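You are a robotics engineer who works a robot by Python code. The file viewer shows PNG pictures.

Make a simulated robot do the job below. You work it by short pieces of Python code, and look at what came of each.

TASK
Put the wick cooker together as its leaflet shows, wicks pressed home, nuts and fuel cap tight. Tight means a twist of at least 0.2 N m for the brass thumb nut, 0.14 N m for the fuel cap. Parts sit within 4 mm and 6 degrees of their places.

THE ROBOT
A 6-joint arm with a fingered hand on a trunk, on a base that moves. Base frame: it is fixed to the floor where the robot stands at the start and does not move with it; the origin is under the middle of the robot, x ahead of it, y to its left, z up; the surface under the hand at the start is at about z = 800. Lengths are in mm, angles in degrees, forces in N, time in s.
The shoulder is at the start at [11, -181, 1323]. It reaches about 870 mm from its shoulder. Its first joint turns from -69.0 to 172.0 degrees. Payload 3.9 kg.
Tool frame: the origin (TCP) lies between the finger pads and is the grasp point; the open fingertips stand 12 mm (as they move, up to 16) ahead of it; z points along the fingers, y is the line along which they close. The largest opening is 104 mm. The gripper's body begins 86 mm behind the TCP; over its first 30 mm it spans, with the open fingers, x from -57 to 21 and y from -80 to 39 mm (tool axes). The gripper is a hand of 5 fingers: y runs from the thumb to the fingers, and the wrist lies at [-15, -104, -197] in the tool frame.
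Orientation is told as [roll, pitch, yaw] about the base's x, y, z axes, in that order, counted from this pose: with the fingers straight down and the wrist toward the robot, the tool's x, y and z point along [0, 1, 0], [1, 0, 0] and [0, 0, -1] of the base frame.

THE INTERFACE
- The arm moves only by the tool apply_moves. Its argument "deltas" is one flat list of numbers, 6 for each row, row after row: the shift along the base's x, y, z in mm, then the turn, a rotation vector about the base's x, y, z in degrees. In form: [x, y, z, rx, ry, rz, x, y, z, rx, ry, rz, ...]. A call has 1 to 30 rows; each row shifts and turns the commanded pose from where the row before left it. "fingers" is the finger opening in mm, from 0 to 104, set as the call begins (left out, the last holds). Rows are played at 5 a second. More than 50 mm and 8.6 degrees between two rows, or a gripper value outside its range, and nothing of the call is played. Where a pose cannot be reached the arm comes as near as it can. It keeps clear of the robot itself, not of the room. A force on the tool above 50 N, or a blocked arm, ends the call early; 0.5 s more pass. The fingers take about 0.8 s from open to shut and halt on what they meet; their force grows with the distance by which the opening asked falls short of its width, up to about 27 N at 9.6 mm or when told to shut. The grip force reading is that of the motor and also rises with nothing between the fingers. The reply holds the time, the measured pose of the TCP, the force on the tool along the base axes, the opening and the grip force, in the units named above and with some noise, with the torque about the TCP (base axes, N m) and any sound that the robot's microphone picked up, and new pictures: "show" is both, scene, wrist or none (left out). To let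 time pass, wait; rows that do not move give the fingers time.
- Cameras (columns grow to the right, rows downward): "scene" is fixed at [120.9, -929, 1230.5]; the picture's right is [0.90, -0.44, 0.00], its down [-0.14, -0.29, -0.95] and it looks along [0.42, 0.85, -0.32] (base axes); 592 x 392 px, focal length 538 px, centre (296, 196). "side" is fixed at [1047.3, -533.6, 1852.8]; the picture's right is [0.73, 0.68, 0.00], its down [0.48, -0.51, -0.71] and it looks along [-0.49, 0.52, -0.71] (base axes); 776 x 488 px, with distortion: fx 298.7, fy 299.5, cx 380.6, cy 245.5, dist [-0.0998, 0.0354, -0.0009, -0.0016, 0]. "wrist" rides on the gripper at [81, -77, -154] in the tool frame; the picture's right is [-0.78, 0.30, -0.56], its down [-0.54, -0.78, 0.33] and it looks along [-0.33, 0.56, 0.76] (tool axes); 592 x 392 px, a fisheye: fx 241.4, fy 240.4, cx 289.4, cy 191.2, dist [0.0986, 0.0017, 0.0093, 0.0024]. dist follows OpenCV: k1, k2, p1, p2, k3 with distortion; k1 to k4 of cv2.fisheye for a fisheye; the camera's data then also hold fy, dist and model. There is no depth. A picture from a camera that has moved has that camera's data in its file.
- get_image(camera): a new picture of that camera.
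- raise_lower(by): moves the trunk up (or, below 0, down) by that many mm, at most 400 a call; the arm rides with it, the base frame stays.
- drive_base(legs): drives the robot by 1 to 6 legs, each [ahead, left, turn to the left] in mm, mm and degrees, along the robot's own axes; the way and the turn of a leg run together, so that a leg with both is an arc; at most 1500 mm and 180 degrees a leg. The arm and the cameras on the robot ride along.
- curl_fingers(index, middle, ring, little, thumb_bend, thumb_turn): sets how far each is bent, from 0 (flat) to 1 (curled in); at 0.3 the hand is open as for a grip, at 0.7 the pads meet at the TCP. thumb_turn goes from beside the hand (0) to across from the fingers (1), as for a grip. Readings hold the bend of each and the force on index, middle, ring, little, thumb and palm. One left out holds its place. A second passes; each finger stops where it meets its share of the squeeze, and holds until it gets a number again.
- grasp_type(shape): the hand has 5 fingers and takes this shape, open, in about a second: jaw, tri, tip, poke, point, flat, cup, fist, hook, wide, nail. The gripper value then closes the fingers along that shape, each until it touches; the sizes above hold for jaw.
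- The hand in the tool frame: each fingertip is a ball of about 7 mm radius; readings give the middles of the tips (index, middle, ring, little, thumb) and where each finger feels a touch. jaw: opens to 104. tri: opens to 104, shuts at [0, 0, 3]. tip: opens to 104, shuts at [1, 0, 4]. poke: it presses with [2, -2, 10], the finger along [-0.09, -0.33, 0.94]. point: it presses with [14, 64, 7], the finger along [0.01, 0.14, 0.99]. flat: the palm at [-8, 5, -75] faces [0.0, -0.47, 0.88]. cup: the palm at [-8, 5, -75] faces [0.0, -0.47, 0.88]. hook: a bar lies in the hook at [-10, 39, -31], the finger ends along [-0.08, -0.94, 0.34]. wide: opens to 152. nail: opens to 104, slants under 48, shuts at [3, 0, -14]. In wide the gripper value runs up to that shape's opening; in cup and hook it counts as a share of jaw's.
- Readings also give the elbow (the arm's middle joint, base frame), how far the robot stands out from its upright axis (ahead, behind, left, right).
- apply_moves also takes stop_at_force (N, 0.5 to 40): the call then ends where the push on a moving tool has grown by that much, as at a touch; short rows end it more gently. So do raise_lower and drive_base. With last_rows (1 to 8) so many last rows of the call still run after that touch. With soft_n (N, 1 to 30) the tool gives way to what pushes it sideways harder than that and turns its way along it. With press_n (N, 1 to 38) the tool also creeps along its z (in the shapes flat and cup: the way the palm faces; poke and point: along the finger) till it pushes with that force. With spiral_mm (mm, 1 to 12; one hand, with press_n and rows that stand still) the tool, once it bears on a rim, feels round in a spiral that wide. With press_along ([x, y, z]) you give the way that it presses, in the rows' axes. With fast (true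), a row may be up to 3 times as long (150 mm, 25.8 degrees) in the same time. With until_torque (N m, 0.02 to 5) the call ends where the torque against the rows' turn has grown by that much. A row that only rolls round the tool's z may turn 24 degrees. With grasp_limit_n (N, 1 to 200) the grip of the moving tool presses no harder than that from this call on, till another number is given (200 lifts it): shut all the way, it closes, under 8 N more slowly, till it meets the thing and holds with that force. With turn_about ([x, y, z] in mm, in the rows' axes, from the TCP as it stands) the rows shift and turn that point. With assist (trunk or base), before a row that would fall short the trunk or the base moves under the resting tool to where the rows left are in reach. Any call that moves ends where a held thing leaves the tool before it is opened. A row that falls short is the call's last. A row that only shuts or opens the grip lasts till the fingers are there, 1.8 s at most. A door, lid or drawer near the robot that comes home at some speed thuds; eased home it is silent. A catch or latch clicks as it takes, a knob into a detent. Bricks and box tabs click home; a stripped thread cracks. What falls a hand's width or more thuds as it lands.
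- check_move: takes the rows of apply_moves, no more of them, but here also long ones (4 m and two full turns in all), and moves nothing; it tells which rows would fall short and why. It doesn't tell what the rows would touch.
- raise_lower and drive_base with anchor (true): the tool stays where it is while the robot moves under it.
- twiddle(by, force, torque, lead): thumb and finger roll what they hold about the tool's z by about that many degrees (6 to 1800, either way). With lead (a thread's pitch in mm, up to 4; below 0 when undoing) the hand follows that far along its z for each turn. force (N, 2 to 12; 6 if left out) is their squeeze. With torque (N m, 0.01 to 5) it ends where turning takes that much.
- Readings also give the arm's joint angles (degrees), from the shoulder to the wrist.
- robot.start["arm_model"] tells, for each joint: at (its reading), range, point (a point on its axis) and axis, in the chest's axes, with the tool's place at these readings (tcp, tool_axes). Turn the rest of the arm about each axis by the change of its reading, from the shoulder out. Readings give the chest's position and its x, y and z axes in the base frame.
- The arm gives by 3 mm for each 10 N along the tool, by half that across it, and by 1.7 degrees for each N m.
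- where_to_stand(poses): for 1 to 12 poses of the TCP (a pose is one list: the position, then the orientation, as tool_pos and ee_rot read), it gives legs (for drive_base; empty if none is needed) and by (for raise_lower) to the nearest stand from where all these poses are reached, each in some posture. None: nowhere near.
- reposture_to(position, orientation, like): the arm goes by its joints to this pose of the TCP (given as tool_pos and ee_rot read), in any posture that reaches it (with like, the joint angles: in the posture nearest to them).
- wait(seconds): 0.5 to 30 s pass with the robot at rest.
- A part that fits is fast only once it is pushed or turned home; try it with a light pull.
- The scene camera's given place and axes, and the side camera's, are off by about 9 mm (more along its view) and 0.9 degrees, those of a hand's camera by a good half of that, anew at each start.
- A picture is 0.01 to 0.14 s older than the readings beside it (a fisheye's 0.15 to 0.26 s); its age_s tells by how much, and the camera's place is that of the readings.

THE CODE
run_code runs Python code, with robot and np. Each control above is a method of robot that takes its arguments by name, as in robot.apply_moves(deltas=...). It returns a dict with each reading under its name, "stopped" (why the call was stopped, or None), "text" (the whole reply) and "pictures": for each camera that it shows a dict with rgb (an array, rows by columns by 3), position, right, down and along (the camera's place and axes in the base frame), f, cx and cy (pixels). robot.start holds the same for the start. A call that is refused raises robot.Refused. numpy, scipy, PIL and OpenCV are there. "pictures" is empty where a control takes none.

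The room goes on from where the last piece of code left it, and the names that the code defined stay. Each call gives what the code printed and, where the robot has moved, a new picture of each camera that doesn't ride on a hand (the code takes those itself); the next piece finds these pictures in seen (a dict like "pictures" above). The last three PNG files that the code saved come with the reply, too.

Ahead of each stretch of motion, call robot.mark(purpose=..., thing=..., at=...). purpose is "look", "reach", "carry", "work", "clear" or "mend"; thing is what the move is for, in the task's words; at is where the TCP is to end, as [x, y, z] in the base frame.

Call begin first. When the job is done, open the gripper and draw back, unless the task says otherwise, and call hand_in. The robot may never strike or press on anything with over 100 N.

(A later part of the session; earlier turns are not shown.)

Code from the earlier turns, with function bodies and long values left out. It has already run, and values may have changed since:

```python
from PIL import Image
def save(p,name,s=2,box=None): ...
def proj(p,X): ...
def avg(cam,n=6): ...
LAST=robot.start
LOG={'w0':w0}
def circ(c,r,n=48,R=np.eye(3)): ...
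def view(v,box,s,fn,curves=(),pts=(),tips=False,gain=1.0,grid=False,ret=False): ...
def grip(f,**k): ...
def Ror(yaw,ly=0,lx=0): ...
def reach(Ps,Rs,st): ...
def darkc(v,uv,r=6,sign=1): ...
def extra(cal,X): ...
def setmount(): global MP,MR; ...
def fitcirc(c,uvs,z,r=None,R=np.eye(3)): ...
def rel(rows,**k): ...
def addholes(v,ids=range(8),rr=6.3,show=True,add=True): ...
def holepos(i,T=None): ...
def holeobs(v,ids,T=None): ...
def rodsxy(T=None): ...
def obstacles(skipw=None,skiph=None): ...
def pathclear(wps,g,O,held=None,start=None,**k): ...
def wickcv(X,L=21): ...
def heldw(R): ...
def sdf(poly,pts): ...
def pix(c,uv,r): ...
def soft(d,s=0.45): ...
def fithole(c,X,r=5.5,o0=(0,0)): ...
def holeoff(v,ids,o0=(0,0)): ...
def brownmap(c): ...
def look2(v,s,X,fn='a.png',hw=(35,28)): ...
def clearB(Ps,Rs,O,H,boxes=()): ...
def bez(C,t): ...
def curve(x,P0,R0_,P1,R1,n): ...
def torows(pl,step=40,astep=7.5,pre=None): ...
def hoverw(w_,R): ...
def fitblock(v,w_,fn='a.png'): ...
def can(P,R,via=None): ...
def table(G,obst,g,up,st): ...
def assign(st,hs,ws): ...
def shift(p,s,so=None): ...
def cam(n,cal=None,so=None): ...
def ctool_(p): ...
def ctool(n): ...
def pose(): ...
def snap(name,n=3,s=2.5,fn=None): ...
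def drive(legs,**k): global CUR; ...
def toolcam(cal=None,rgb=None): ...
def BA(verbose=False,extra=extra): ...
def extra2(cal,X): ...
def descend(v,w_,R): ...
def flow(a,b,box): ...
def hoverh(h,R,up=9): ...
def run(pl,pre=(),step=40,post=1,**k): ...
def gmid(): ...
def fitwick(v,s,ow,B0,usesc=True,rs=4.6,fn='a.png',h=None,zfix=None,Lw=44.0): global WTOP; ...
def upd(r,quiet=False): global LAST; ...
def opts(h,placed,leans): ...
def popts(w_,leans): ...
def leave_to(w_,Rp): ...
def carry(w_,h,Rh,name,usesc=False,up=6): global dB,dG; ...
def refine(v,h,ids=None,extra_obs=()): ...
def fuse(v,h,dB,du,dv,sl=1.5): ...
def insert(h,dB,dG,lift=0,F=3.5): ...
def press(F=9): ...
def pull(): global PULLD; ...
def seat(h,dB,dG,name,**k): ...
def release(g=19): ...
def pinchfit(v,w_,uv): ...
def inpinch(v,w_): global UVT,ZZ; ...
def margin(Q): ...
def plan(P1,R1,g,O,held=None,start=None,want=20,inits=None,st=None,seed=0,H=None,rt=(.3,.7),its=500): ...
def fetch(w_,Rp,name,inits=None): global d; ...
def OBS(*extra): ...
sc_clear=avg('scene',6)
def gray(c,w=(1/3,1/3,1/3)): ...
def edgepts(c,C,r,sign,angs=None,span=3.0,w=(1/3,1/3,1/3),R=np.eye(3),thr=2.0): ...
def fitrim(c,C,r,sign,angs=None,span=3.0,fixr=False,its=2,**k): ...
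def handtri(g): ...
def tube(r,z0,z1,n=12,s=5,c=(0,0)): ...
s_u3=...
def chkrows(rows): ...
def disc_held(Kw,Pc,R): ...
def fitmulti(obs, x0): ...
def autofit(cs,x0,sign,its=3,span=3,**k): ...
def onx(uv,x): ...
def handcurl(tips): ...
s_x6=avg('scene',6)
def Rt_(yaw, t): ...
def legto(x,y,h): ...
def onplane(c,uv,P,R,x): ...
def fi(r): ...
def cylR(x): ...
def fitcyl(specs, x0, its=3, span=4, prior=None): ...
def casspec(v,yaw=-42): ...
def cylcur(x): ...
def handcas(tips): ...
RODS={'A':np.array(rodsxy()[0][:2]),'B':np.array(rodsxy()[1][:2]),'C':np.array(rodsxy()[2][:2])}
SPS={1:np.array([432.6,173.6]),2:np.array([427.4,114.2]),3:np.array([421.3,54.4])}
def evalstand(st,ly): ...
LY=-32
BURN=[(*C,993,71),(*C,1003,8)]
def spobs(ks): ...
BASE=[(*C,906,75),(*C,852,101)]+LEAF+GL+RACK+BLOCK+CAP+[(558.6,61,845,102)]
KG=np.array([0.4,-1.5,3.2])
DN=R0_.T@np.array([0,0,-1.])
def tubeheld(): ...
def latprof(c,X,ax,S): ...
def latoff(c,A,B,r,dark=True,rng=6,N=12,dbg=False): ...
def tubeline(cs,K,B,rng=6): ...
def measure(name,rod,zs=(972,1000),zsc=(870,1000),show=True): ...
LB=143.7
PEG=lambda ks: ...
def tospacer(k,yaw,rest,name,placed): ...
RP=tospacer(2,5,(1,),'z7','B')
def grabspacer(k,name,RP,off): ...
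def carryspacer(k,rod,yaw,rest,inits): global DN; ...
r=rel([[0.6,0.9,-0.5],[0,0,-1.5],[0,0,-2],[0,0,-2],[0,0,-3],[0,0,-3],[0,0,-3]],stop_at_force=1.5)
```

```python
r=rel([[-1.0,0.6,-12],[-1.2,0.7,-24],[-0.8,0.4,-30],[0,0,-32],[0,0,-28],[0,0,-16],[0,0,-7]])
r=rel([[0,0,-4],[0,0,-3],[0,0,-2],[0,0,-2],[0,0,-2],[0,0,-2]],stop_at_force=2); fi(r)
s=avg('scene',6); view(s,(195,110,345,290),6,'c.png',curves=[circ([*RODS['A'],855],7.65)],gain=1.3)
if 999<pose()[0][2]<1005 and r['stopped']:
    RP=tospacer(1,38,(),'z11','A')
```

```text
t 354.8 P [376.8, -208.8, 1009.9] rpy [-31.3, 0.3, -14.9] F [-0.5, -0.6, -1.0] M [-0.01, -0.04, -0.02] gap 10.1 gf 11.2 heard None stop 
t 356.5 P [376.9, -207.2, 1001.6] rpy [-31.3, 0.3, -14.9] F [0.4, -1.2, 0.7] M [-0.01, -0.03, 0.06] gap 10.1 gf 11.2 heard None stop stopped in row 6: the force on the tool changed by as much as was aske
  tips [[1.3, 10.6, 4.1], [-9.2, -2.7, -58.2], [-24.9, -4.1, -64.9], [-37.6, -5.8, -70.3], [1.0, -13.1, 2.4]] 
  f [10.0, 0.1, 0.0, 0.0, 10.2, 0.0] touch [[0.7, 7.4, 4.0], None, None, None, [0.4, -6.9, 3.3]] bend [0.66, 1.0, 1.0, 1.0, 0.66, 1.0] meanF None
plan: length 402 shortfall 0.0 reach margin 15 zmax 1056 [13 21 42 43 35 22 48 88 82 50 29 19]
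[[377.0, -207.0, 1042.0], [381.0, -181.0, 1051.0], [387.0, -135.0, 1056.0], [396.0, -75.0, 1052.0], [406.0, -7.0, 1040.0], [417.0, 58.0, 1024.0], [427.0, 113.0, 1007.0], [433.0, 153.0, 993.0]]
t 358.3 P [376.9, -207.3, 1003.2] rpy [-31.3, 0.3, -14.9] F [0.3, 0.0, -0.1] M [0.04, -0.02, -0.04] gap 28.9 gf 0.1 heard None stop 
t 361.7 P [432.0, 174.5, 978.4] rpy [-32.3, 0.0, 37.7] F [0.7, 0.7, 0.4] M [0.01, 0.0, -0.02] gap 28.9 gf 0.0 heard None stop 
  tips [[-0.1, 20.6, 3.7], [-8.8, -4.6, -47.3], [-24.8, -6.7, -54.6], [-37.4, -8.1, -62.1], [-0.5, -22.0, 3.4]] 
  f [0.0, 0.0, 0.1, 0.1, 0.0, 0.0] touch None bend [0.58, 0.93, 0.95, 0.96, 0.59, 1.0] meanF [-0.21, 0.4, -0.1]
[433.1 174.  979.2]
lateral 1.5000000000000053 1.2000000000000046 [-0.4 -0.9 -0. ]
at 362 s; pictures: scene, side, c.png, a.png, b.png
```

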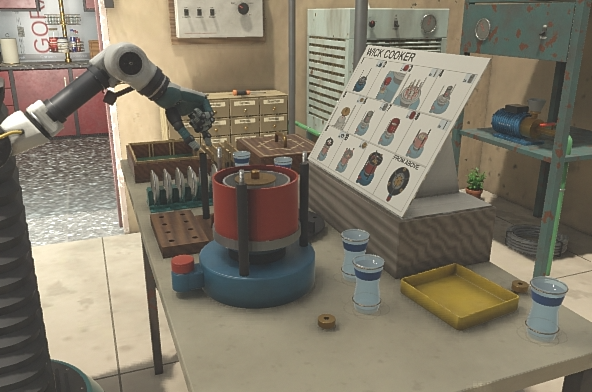

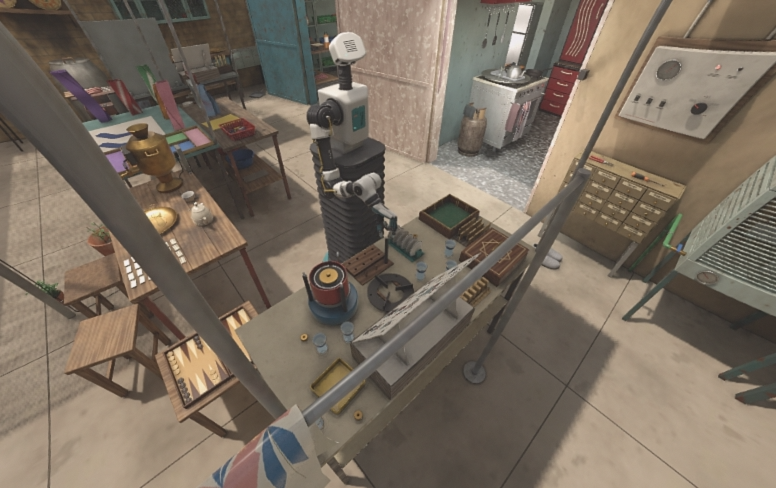

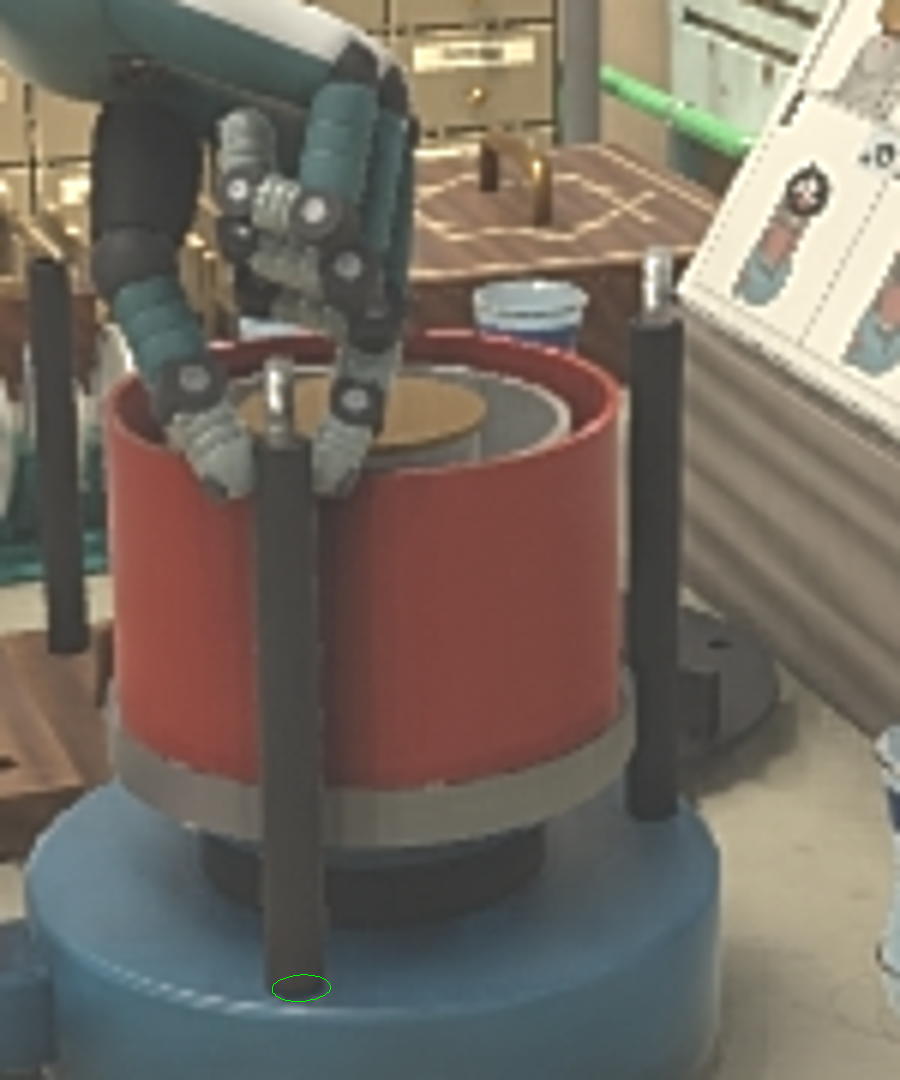

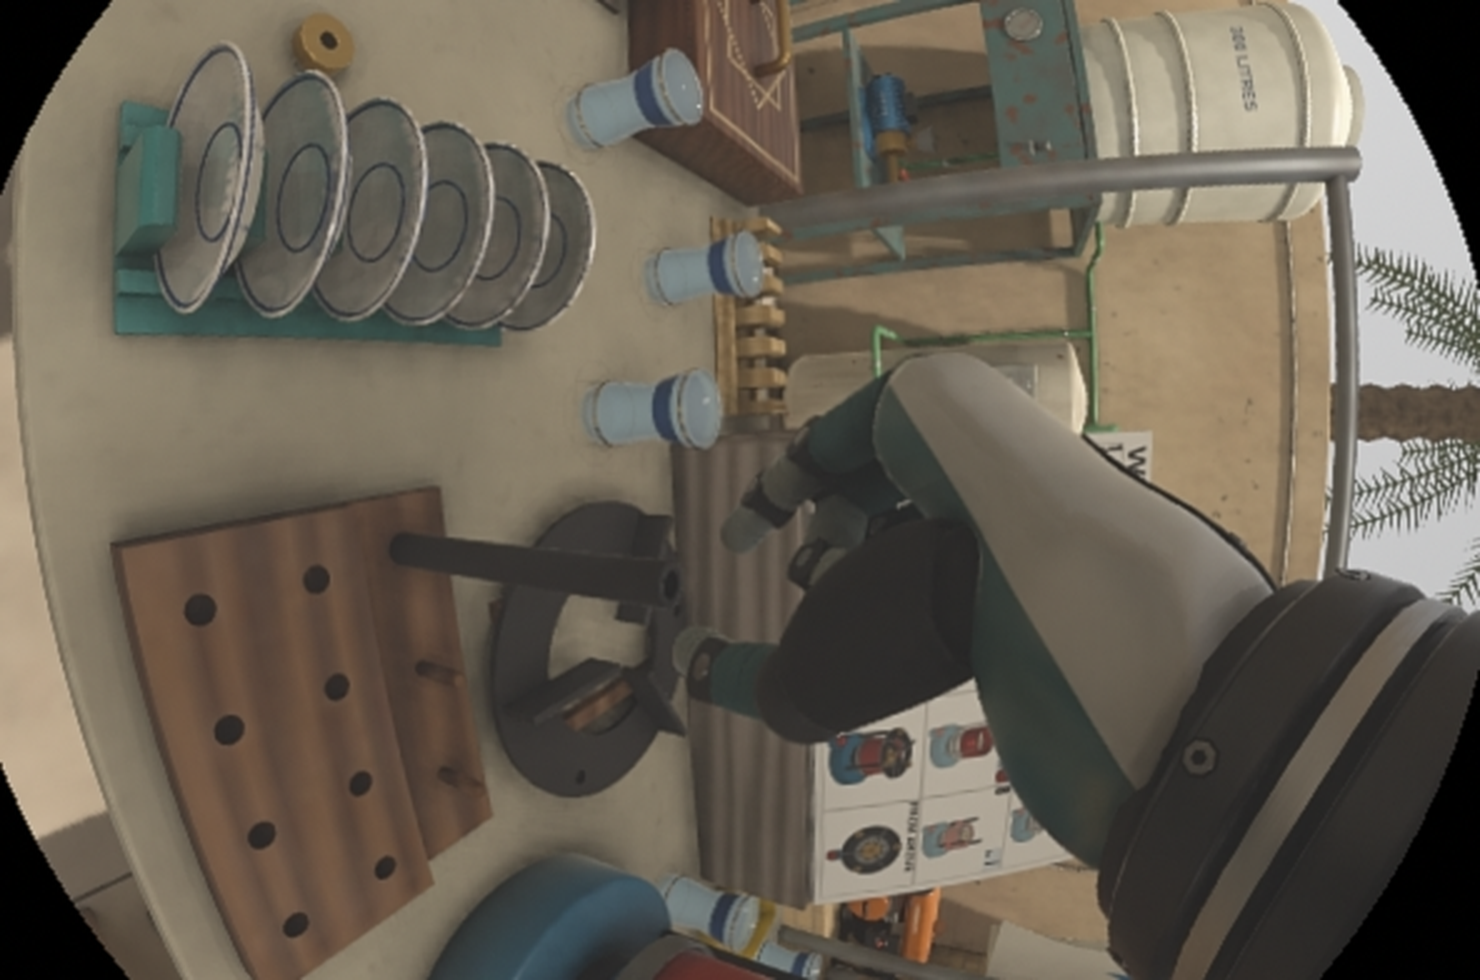

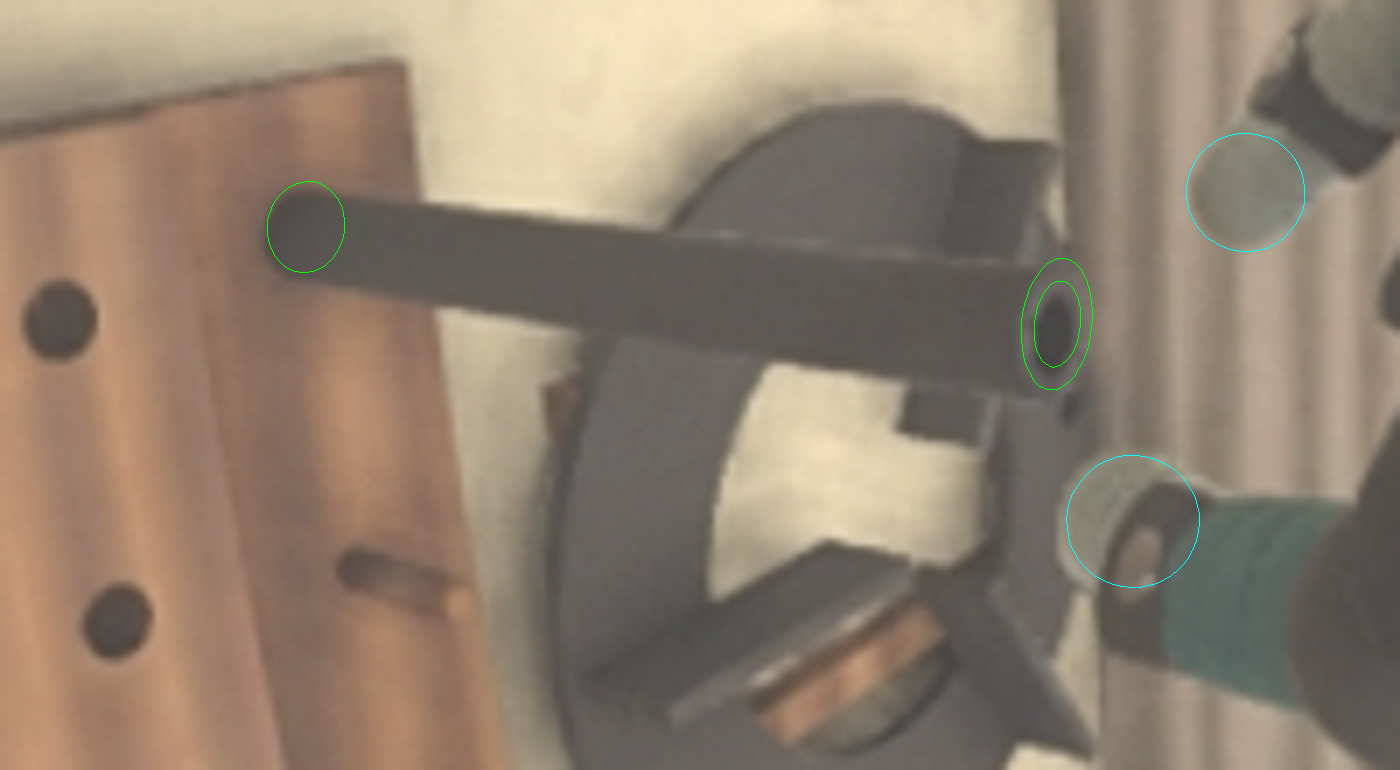

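```python
r=grabspacer(1,'z11',RP,np.array([-0.7,-1.2]))
if min(r['finger forces'][0],r['finger forces'][4])>6:
    r=carryspacer(1,'C',3,(),[([430,120,1100],[405,0,1200])])
    if r: K1,B1,Xr=measure('z12','C',zs=(900,1000),zsc=(998,1008)); save(LOG['z12'],'a.png',2.5)
```

```text
[432.  174.6 955.2] [ -1.1   0.6 -24. ]
t 362.8 P [431.1, 175.5, 955.8] rpy [-32.3, 0.0, 37.7] F [-0.5, -0.2, 0.1] M [0.02, -0.02, -0.02] gap 28.9 gf 0.2 heard None stop 
t 364.3 P [431.1, 175.6, 955.6] rpy [-32.3, 0.0, 37.7] F [-0.1, 0.1, 0.2] M [0.03, 0.03, 0.02] gap 10.2 gf 9.2 heard None stop 
  tips [[1.3, 9.6, 4.5], [-7.7, -3.7, -52.2], [-24.6, -6.7, -59.9], [-35.3, -8.6, -65.9], [-0.2, -14.4, 3.0]] 
  f [7.2, 0.0, 0.1, 0.0, 6.9, 0.0] touch [[-1.2, 5.1, 5.9], None, None, None, [-1.1, -8.6, 3.7]] bend [0.68, 0.96, 0.98, 0.99, 0.65, 1.0] meanF [0.38, 0.02, -0.22]
plan: length 310 shortfall 0.0 reach margin 15 zmax 1187 [  2  14  35  60  81 102  98  71  47  27  17  13]
[[431.0, 176.0, 996.0], [428.0, 157.0, 1013.0], [423.0, 128.0, 1039.0], [417.0, 92.0, 1072.0], [411.0, 51.0, 1109.0], [405.0, 12.0, 1143.0], [400.0, -21.0, 1171.0], [396.0, -45.0, 1186.0]]
every row is in reach 20
t 368.5 P [393.8, -61.0, 1178.9] rpy [-31.6, 0.2, 3.2] F [0.2, -0.6, -0.9] M [-0.01, 0.03, -0.02] gap 7.5 gf 10.8 heard None stop 
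  tips [[0.8, 9.1, 4.7], [-7.9, -2.1, -59.0], [-25.1, -5.2, -66.5], [-36.9, -6.3, -70.4], [0.9, -13.8, 3.2]] 
  f [9.2, 0.0, 0.1, 0.0, 8.6, 0.0] touch [[-0.2, 5.3, 5.3], None, None, None, [-1.0, -8.4, 4.1]] bend [0.67, 1.0, 1.0, 1.0, 0.65, 1.0] meanF [-0.06, 0.24, -0.61]
top [ 391.9  -67.1 1176.4] foot [ 390.1  -62.7 1032.7] rod [393.6 -64.6] offs -0.3 -1.7 cond 0.75 -> move [ 3.5 -1.9]
at 369 s; pictures: scene, side, b.png, a.png
```

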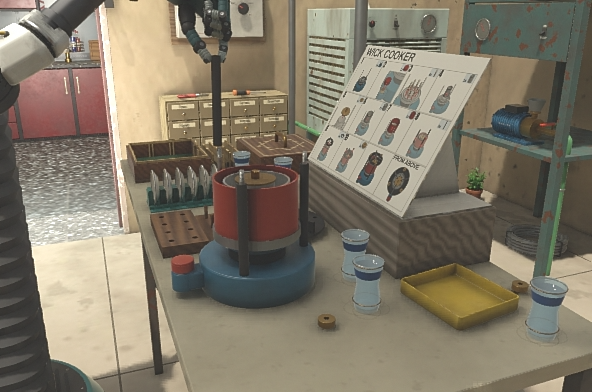

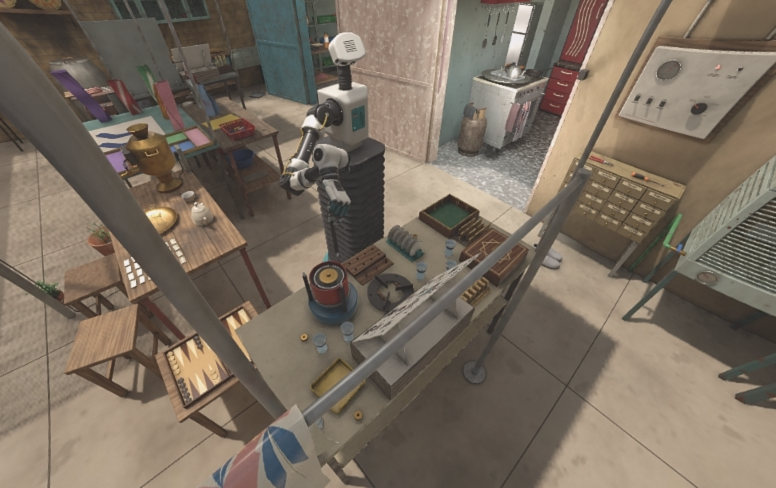

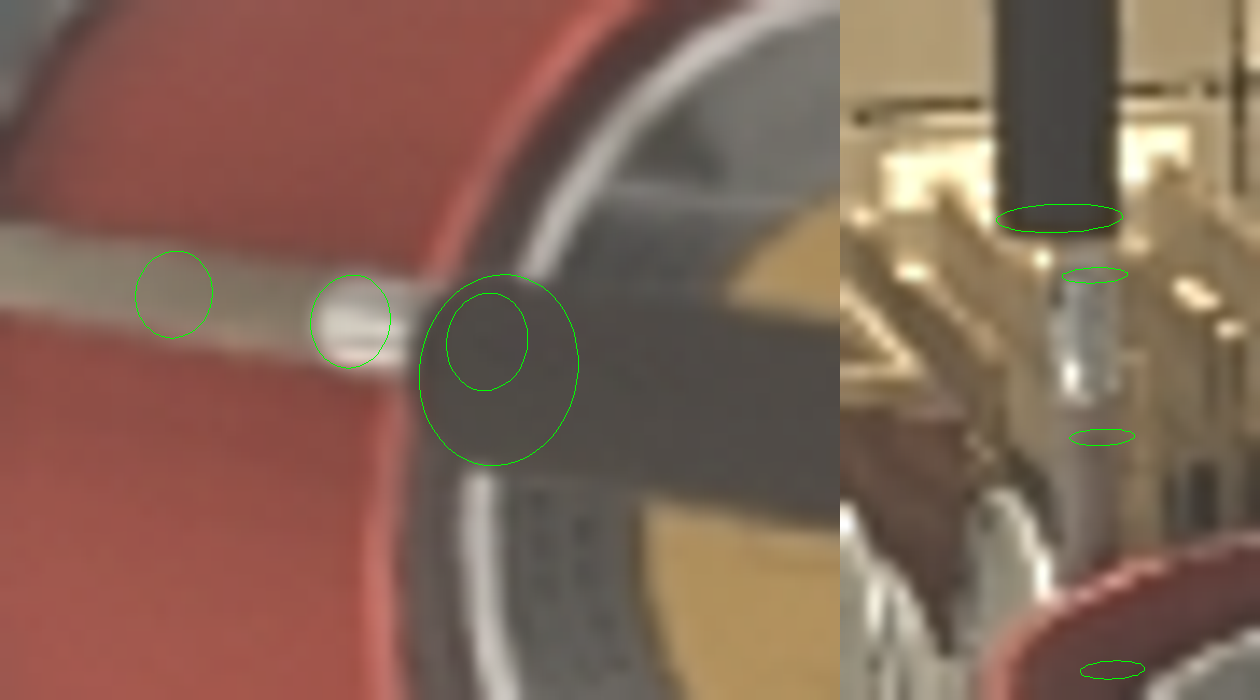

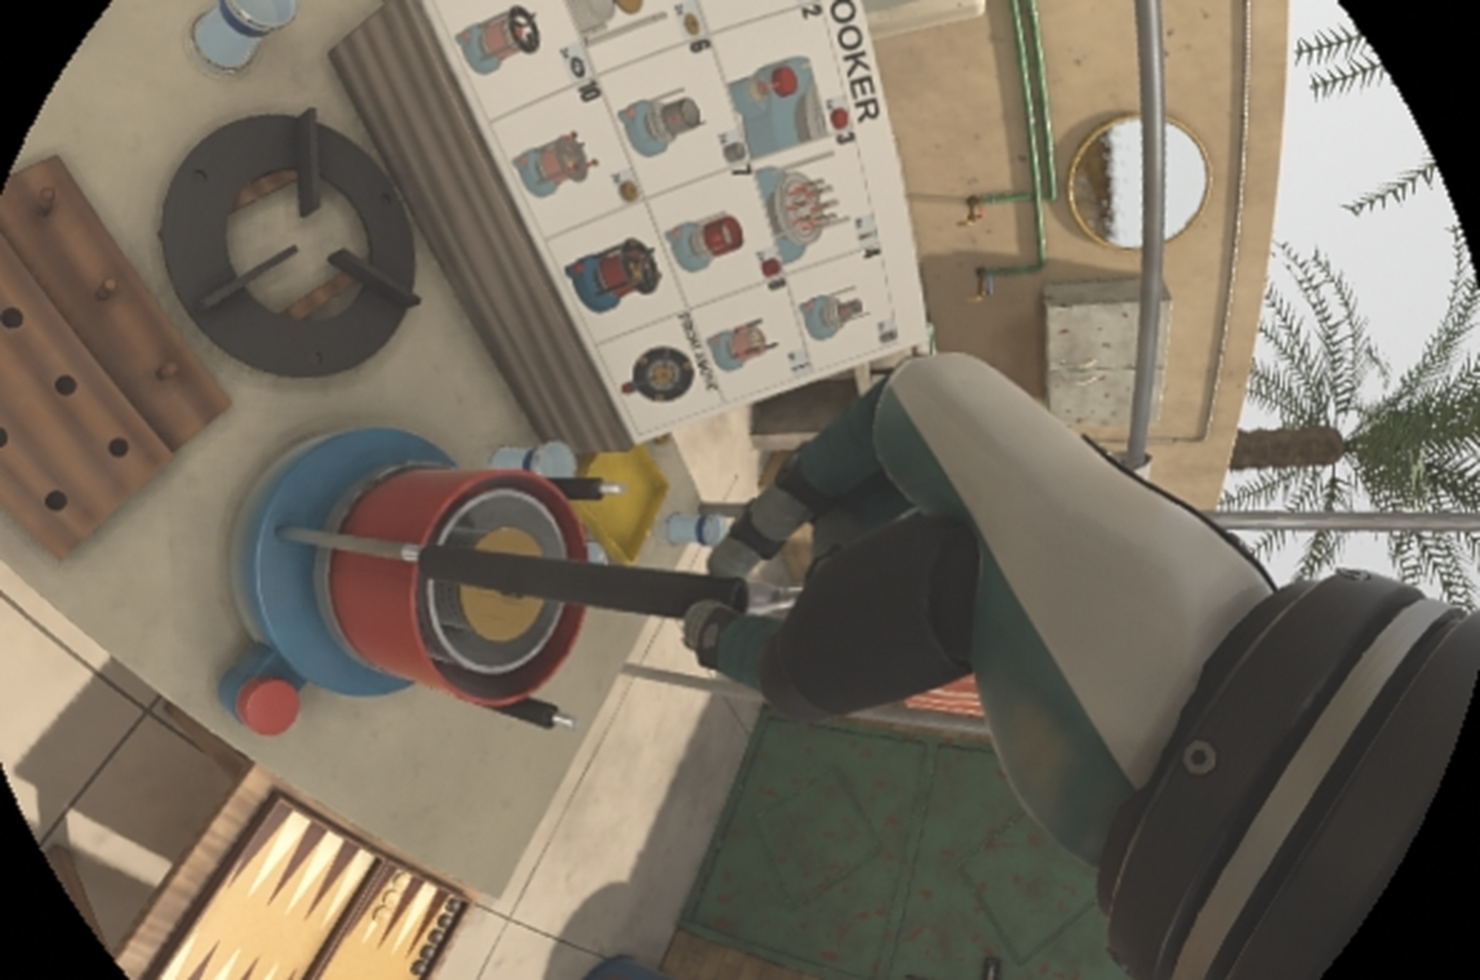

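```python
for s_ in (sc_clear,s_u3,s_x6):
    print([latoff(cam(s_),[*RODS['C'],a],[*RODS['C'],b],4.0,dark=False,rng=3)[0].round(2) for a,b in((910,950),(950,1000),(1010,1022))])
def measure2(name,rod,o2,zs):
    p=snap(name); s=avg('scene',8); Pt,Rt=p['tool']; K=Pt+Rt@KG; B=K+np.array([0,0,-LB]); cw,cs_=cam(name),cam(s)
    K1,B1,Ms=tubeline([cw,cs_],K,B,rng=6); X=RODS[rod]
    o1,n1=latoff(cw,[*X,zs[0]],[*X,zs[1]],4.0,dark=False,rng=3.5); _,n2=latoff(cs_,[*X,1000],[*X,1010],4.0,dark=False,rng=3)
    Xr=X+np.linalg.solve([n1[:2],n2[:2]],[o1,o2]); print('top',K1.round(1),'foot',B1.round(1),'rod',Xr.round(2),'o1 %.1f'%o1,'-> move',(Xr-B1[:2]).round(2))
    cur=[circ(B1,7.65),circ(K1*.25+B1*.75,7.65),circ([*Xr,1025.5],4),circ([*Xr,1005],4),circ([*Xr,975],4)]
    uv=proj(cw,B1)[0]; a=np.array(view(name,(int(uv[0])-30,int(uv[1])-25,int(uv[0])+35,int(uv[1])+25),14,None,curves=cur,gain=1.6,ret=True))
    uv=proj(cs_,B1)[0]; b=np.array(view(s,(int(uv[0])-15,int(uv[1])-25,int(uv[0])+15,int(uv[1])+25),14,None,curves=cur,gain=1.3,ret=True)); Image.fromarray(np.hstack([a,b])).save('b.png')
    return K1,B1,Xr
K1,B1,Xr=measure2('z12b','C',0.2,(900,1000))
```

```text
[np.float64(0.3), np.float64(0.2), np.float64(-0.9)]
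[np.float64(0.3), np.float64(0.2), np.float64(-2.9)]
[np.float64(0.8), np.float64(0.4), np.float64(3.0)]
top [ 391.9  -67.  1176.4] foot [ 390.1  -62.6 1032.7] rod [392.4 -62.3] o1 -0.2 -> move [2.3 0.3]
at 369 s; pictures: b.png
```

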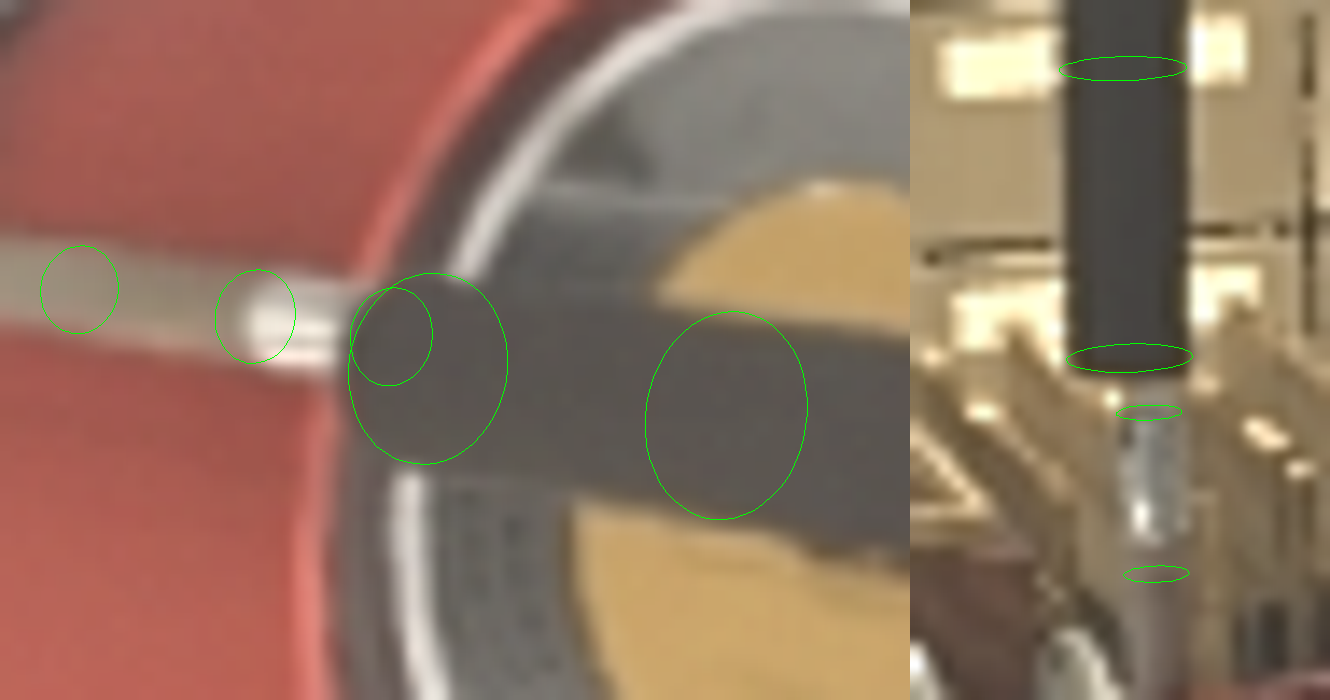

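```python
r=rel([[2.2,0,-2.0],[0.2,0,-1.2],[0,0,0],[0,0,0]])
K1,B1,Xr=measure2('z13','C',0.2,(930,1004))
```

```text
t 369.4 P [396.4, -60.2, 1174.1] rpy [-31.6, 0.1, 3.2] F [-0.2, 0.5, -1.2] M [-0.01, 0.01, 0.0] gap 7.5 gf 10.8 heard None stop 
top [ 394.2  -68.2 1172.2] foot [ 392.8  -63.4 1028.5] rod [392.  -63.4] o1 -1.1 -> move [-0.8  0. ]
at 369 s; pictures: scene, side, b.png
```

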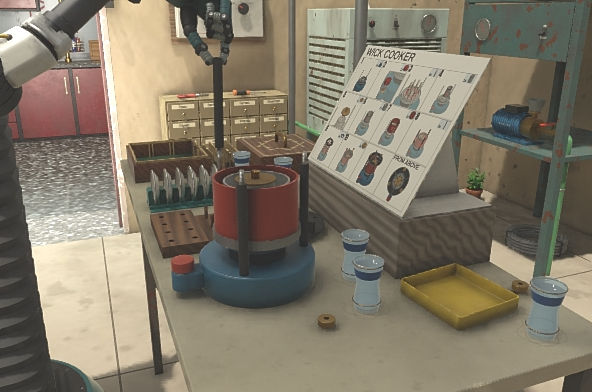

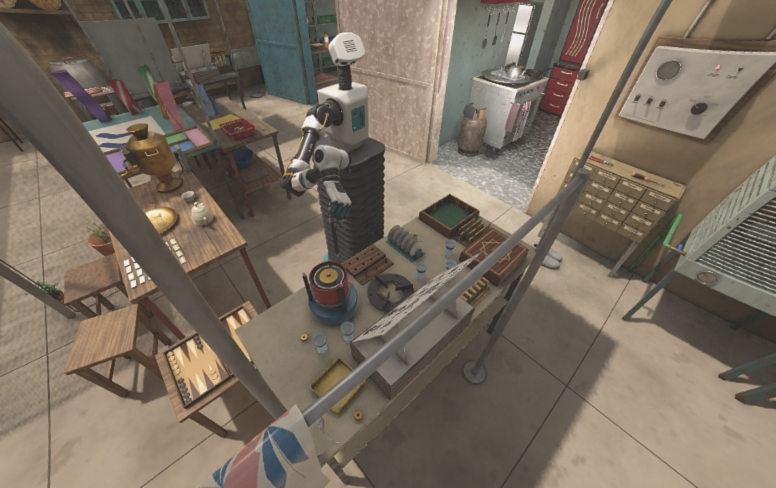

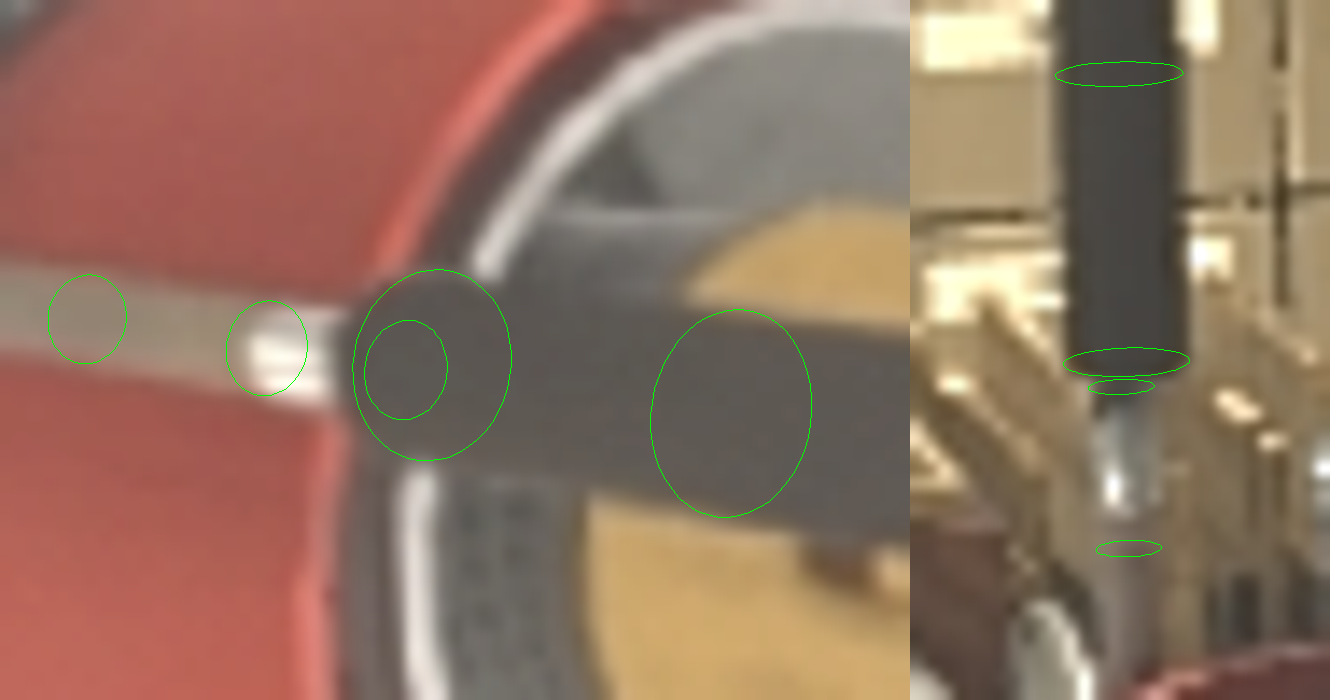

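```python
r=rel([[-0.5,0,-0.5],[0,0,-1.5],[0,0,-2],[0,0,-2],[0,0,-3],[0,0,-3],[0,0,-3]],stop_at_force=1.5); fi(r)
K1,B1,Xr=measure2('z14','C',0.2,(930,1000))
```

```text
t 371.2 P [395.3, -60.8, 1160.9] rpy [-31.6, 0.2, 3.2] F [0.1, -0.4, -1.3] M [0.0, -0.03, 0.0] gap 7.5 gf 10.7 heard None stop 
  tips [[0.8, 9.1, 4.7], [-7.9, -2.1, -59.0], [-25.1, -5.2, -66.5], [-36.9, -6.3, -70.4], [0.9, -13.8, 3.2]] 
  f [8.9, 0.1, 0.0, 0.0, 8.6, 0.0] touch [[0.4, 4.5, 5.0], None, None, None, [-1.3, -8.4, 4.3]] bend [0.68, 1.0, 1.0, 1.0, 0.65, 1.0] meanF None
top [ 393.2  -68.6 1157.8] foot [ 391.4  -62.9 1014.1] rod [391.7 -64.2] o1 -1.7 -> move [ 0.4 -1.2]
at 371 s; pictures: scene, side, b.png
```

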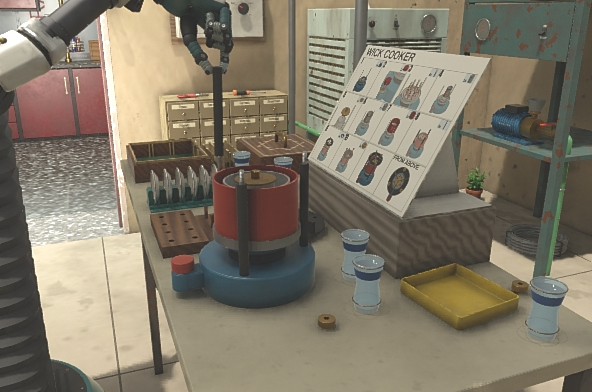

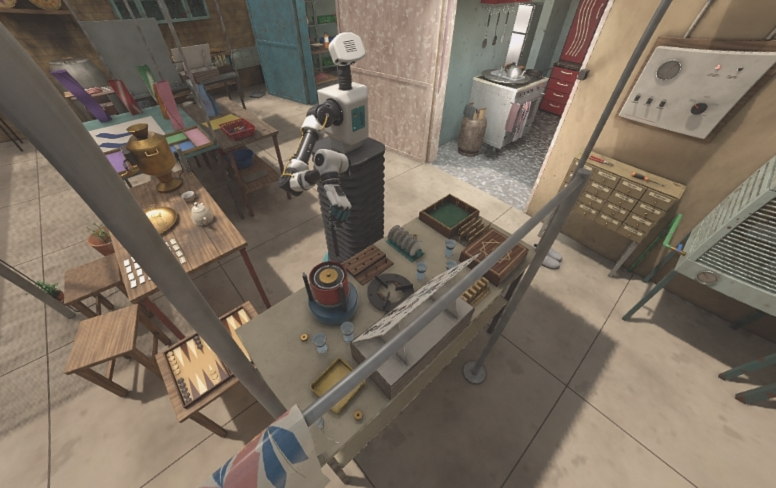

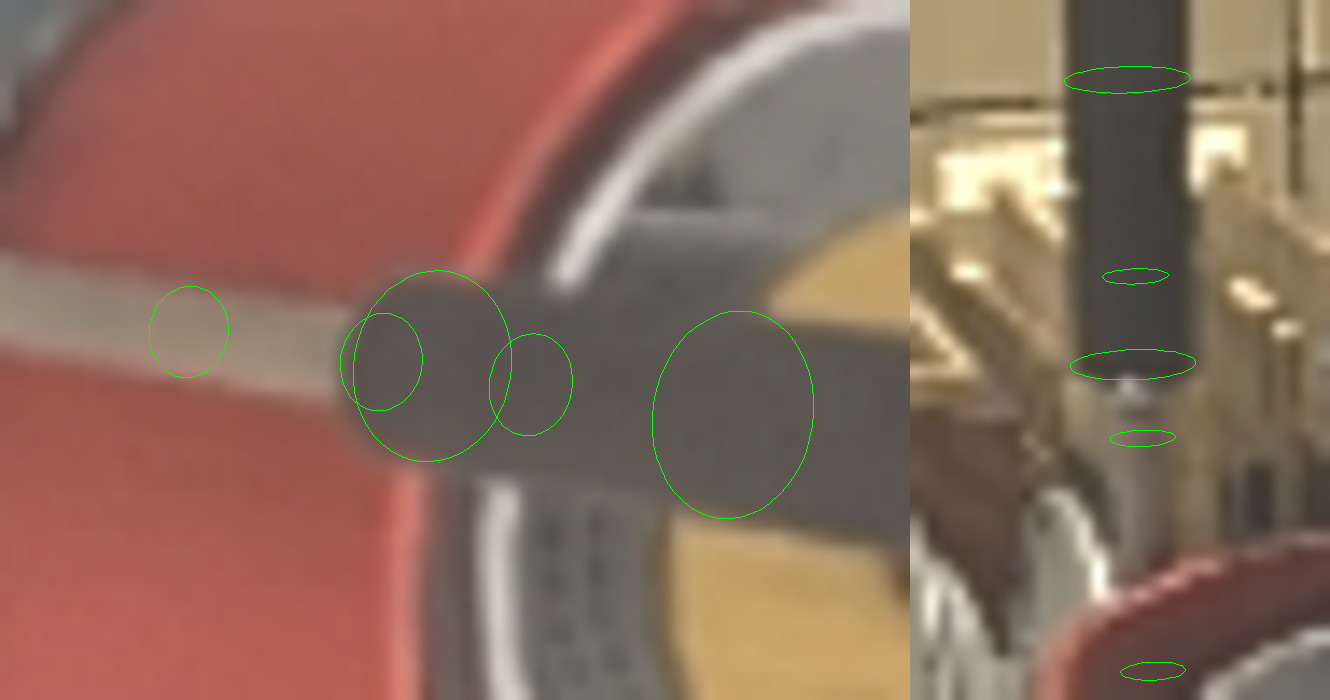

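```python
r=rel([[-0.4,0.8,-12],[-0.4,0.9,-24],[-0.2,0.3,-30],[0,0,-32],[0,0,-28],[0,0,-16],[0,0,-7]])
r=rel([[0,0,-4],[0,0,-3],[0,0,-2],[0,0,-2],[0,0,-2],[0,0,-2]],stop_at_force=2); fi(r)
p=snap('z15',fn='a.png')
RC0=np.array([558.6,61,818])
ims=[]
for v,h in (('u3',85),('z3',65),('z6',80),('v1',85),('w1',65),('z1',75)):
    uv=proj(cam(v),RC0)[0]; box=(int(uv[0]-h),int(uv[1]-h),int(uv[0]-h)+2*h,int(uv[1]-h)+2*h)
    ims.append(np.array(Image.fromarray(np.array(view(v,box,520/(2*h),None,ret=True,gain=1.9))).resize((520,520))))
Image.fromarray(np.vstack([np.hstack(ims[:3]),np.hstack(ims[3:])])).save('b.png')
```

```text
t 372.9 P [394.8, -56.9, 1011.8] rpy [-31.5, 0.0, 3.2] F [-0.5, 4.5, 1.0] M [-0.01, -0.05, 0.01] gap 7.5 gf 11.0 heard None stop 
t 374.5 P [393.2, -56.3, 1002.4] rpy [-31.5, 0.0, 3.2] F [-1.8, 2.8, 0.6] M [0.05, -0.03, 0.01] gap 8.1 gf 11.2 heard None stop stopped in row 5: the force on the tool changed by as much as was aske
  tips [[0.8, 9.1, 4.7], [-7.9, -2.1, -59.0], [-25.1, -5.2, -66.5], [-36.9, -6.3, -70.4], [-0.3, -13.8, 1.9]] 
  f [9.5, 0.1, 0.1, 0.1, 10.6, 0.0] touch [[-0.5, 4.9, 4.8], None, None, None, [-2.0, -8.4, 4.1]] bend [0.68, 1.0, 1.0, 1.0, 0.65, 1.0] meanF None
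at 374 s; pictures: scene, side, a.png, b.png
```

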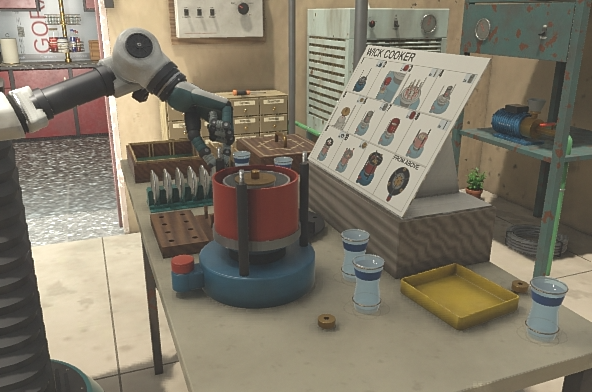

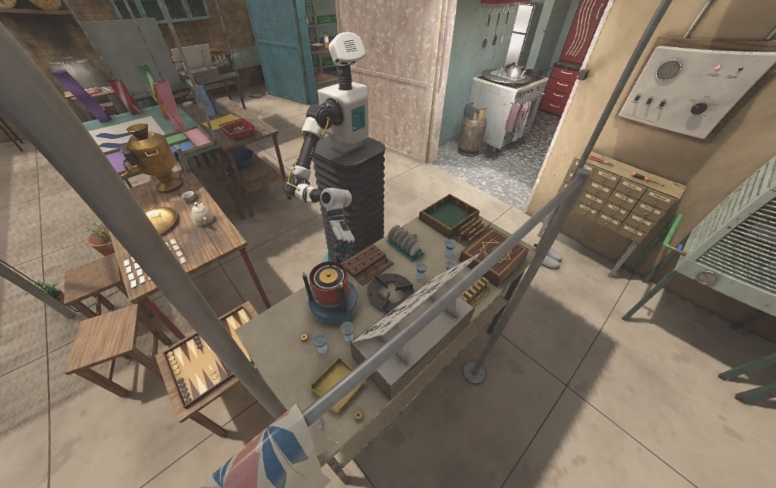

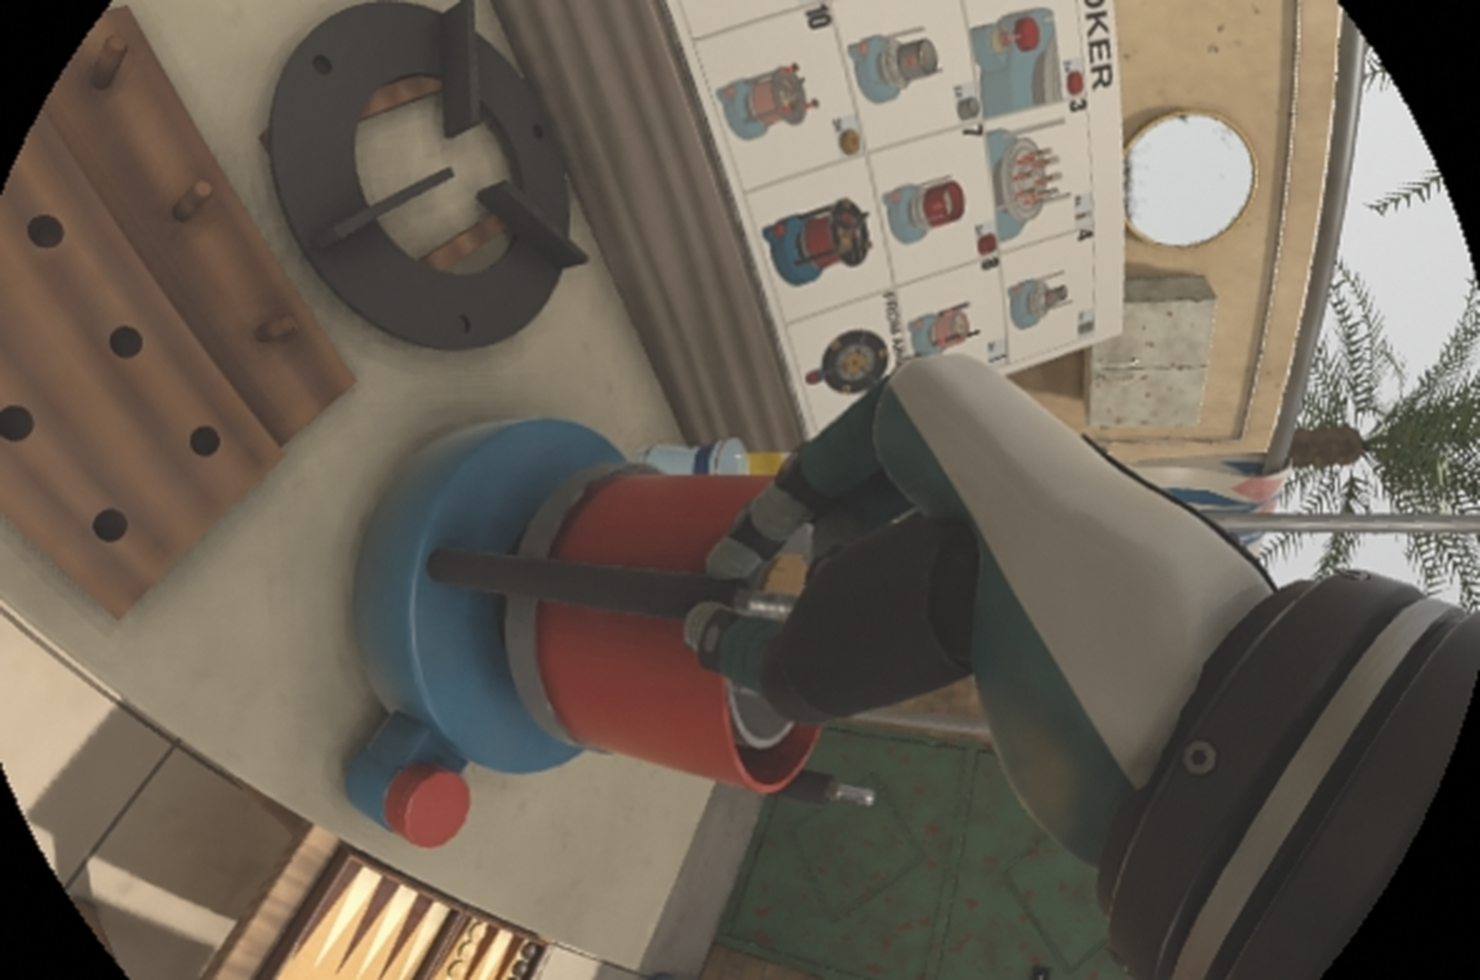

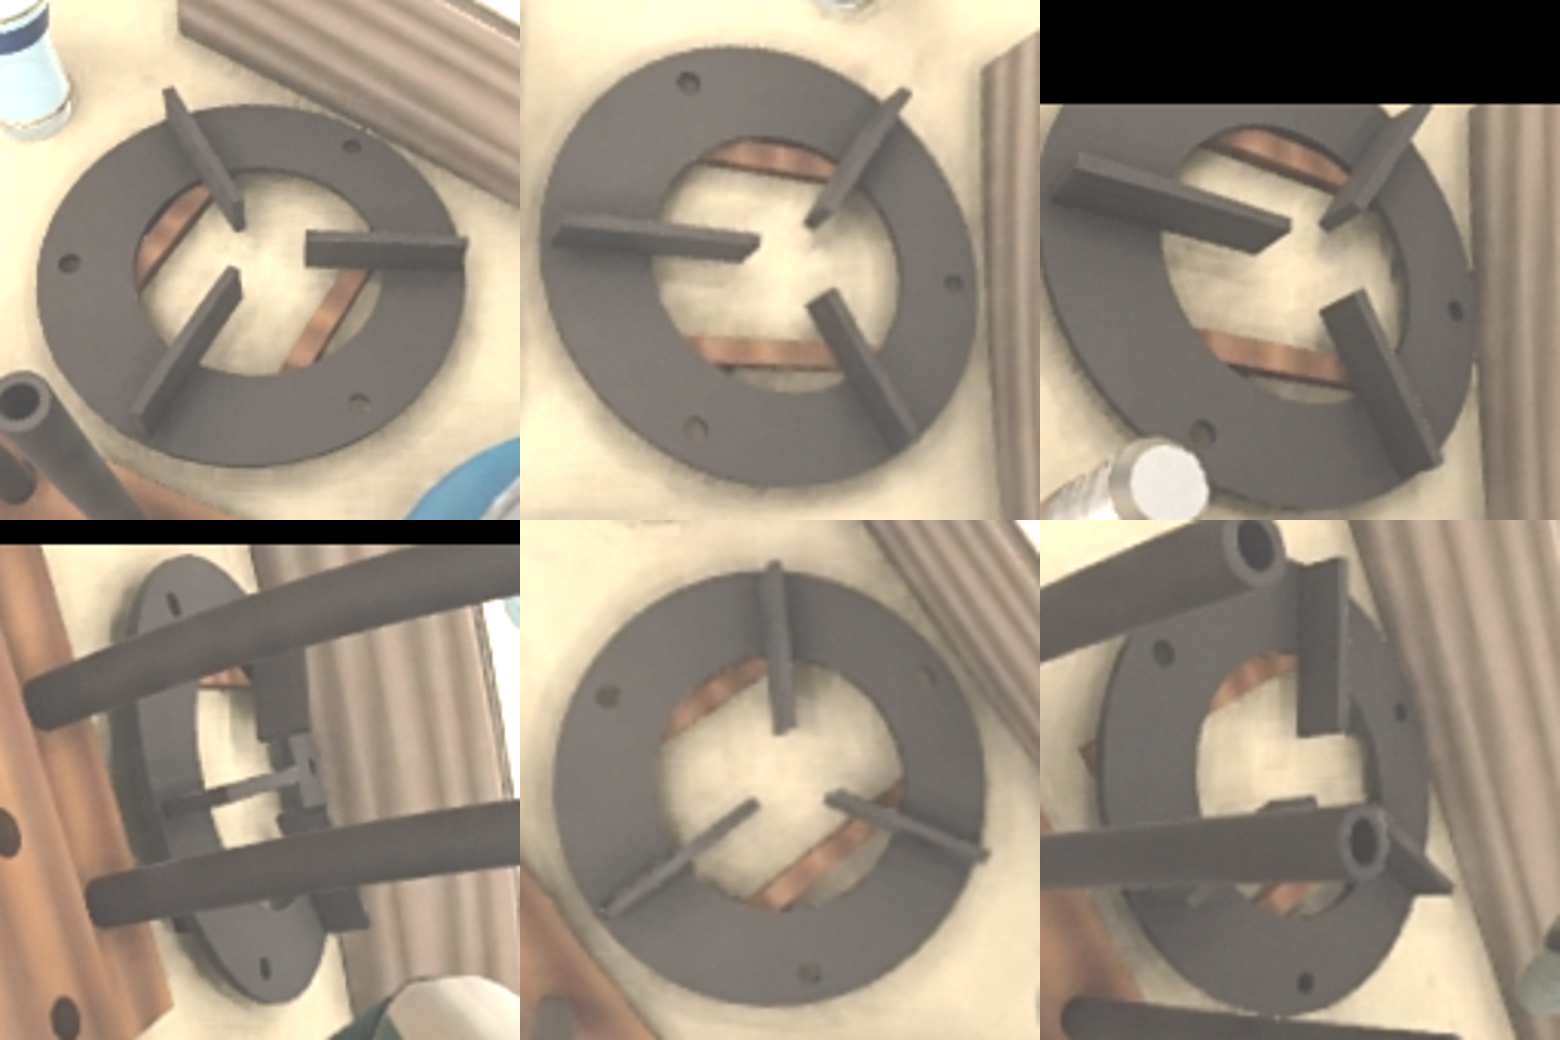

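```python
s_n=avg('scene',8)
a=np.array(view(s,(165,140,325,310),4.5,None,gain=1.4,ret=True)); b=np.array(view(s_n,(165,140,325,310),4.5,None,gain=1.4,ret=True))
Image.fromarray(np.hstack([a,b])).save('a.png')
d=np.abs(s_n['rgb'].astype(int)-s['rgb'].astype(int)).sum(2); save(np.clip(d*2,0,255).astype(np.uint8),'b.png',5,box=(165,140,325,310))
view('z15',(170,160,370,340),6,'c.png',gain=1.6,tips=True); print(LAST['text'])
```

```text
clock: 374.5
tool_pos: [393.2, -56.3, 1002.4]
ee_rot: [-31.5, 0.0, 3.2]
wrist_force: [-1.8, 2.8, 0.6]
moment: [0.05, -0.03, 0.01]
finger_gap: 8.1
gripper_force: 11.2
shape: tip
bend: [0.68, 1.0, 1.0, 1.0, 0.65, 1.0]
finger forces: [9.5, 0.1, 0.1, 0.1, 10.6, 0.0]
fingertips: [[0.8, 9.1, 4.7], [-7.9, -2.1, -59.0], [-25.1, -5.2, -66.5], [-36.9, -6.3, -70.4], [-0.3, -13.8, 1.9]]
touch: [[-0.5, 4.9, 4.8], -, -, -, [-2.0, -8.4, 4.1]]
joint angles: [7.0, 42.6, 0.0, 103.3, 13.6, -70.3, -3.6]
elbow: [-12.3, 53.4, 1083.1]
joints allow a turn about the tool's z of: [180.0, -90.0]
trunk travel left (down, up): [-425.0, 32.0]
robot x, y, heading: [-82.7, 460.0, 0.3]
stands out: [515.0, 302.0, 292.0, 545.0]
chest position: [-110.8, 457.9, 1322.3]
chest axes: [[1.0, 0.003, -0.0034], [-0.003, 1.0, 0.0027], [0.0034, -0.0027, 1.0]]
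stopped in row 5: the force on the tool changed by as much as was asked; the commanded pose now lies on the row's line, as far along as the tool got
at 374 s; pictures: a.png, b.png, c.png
```

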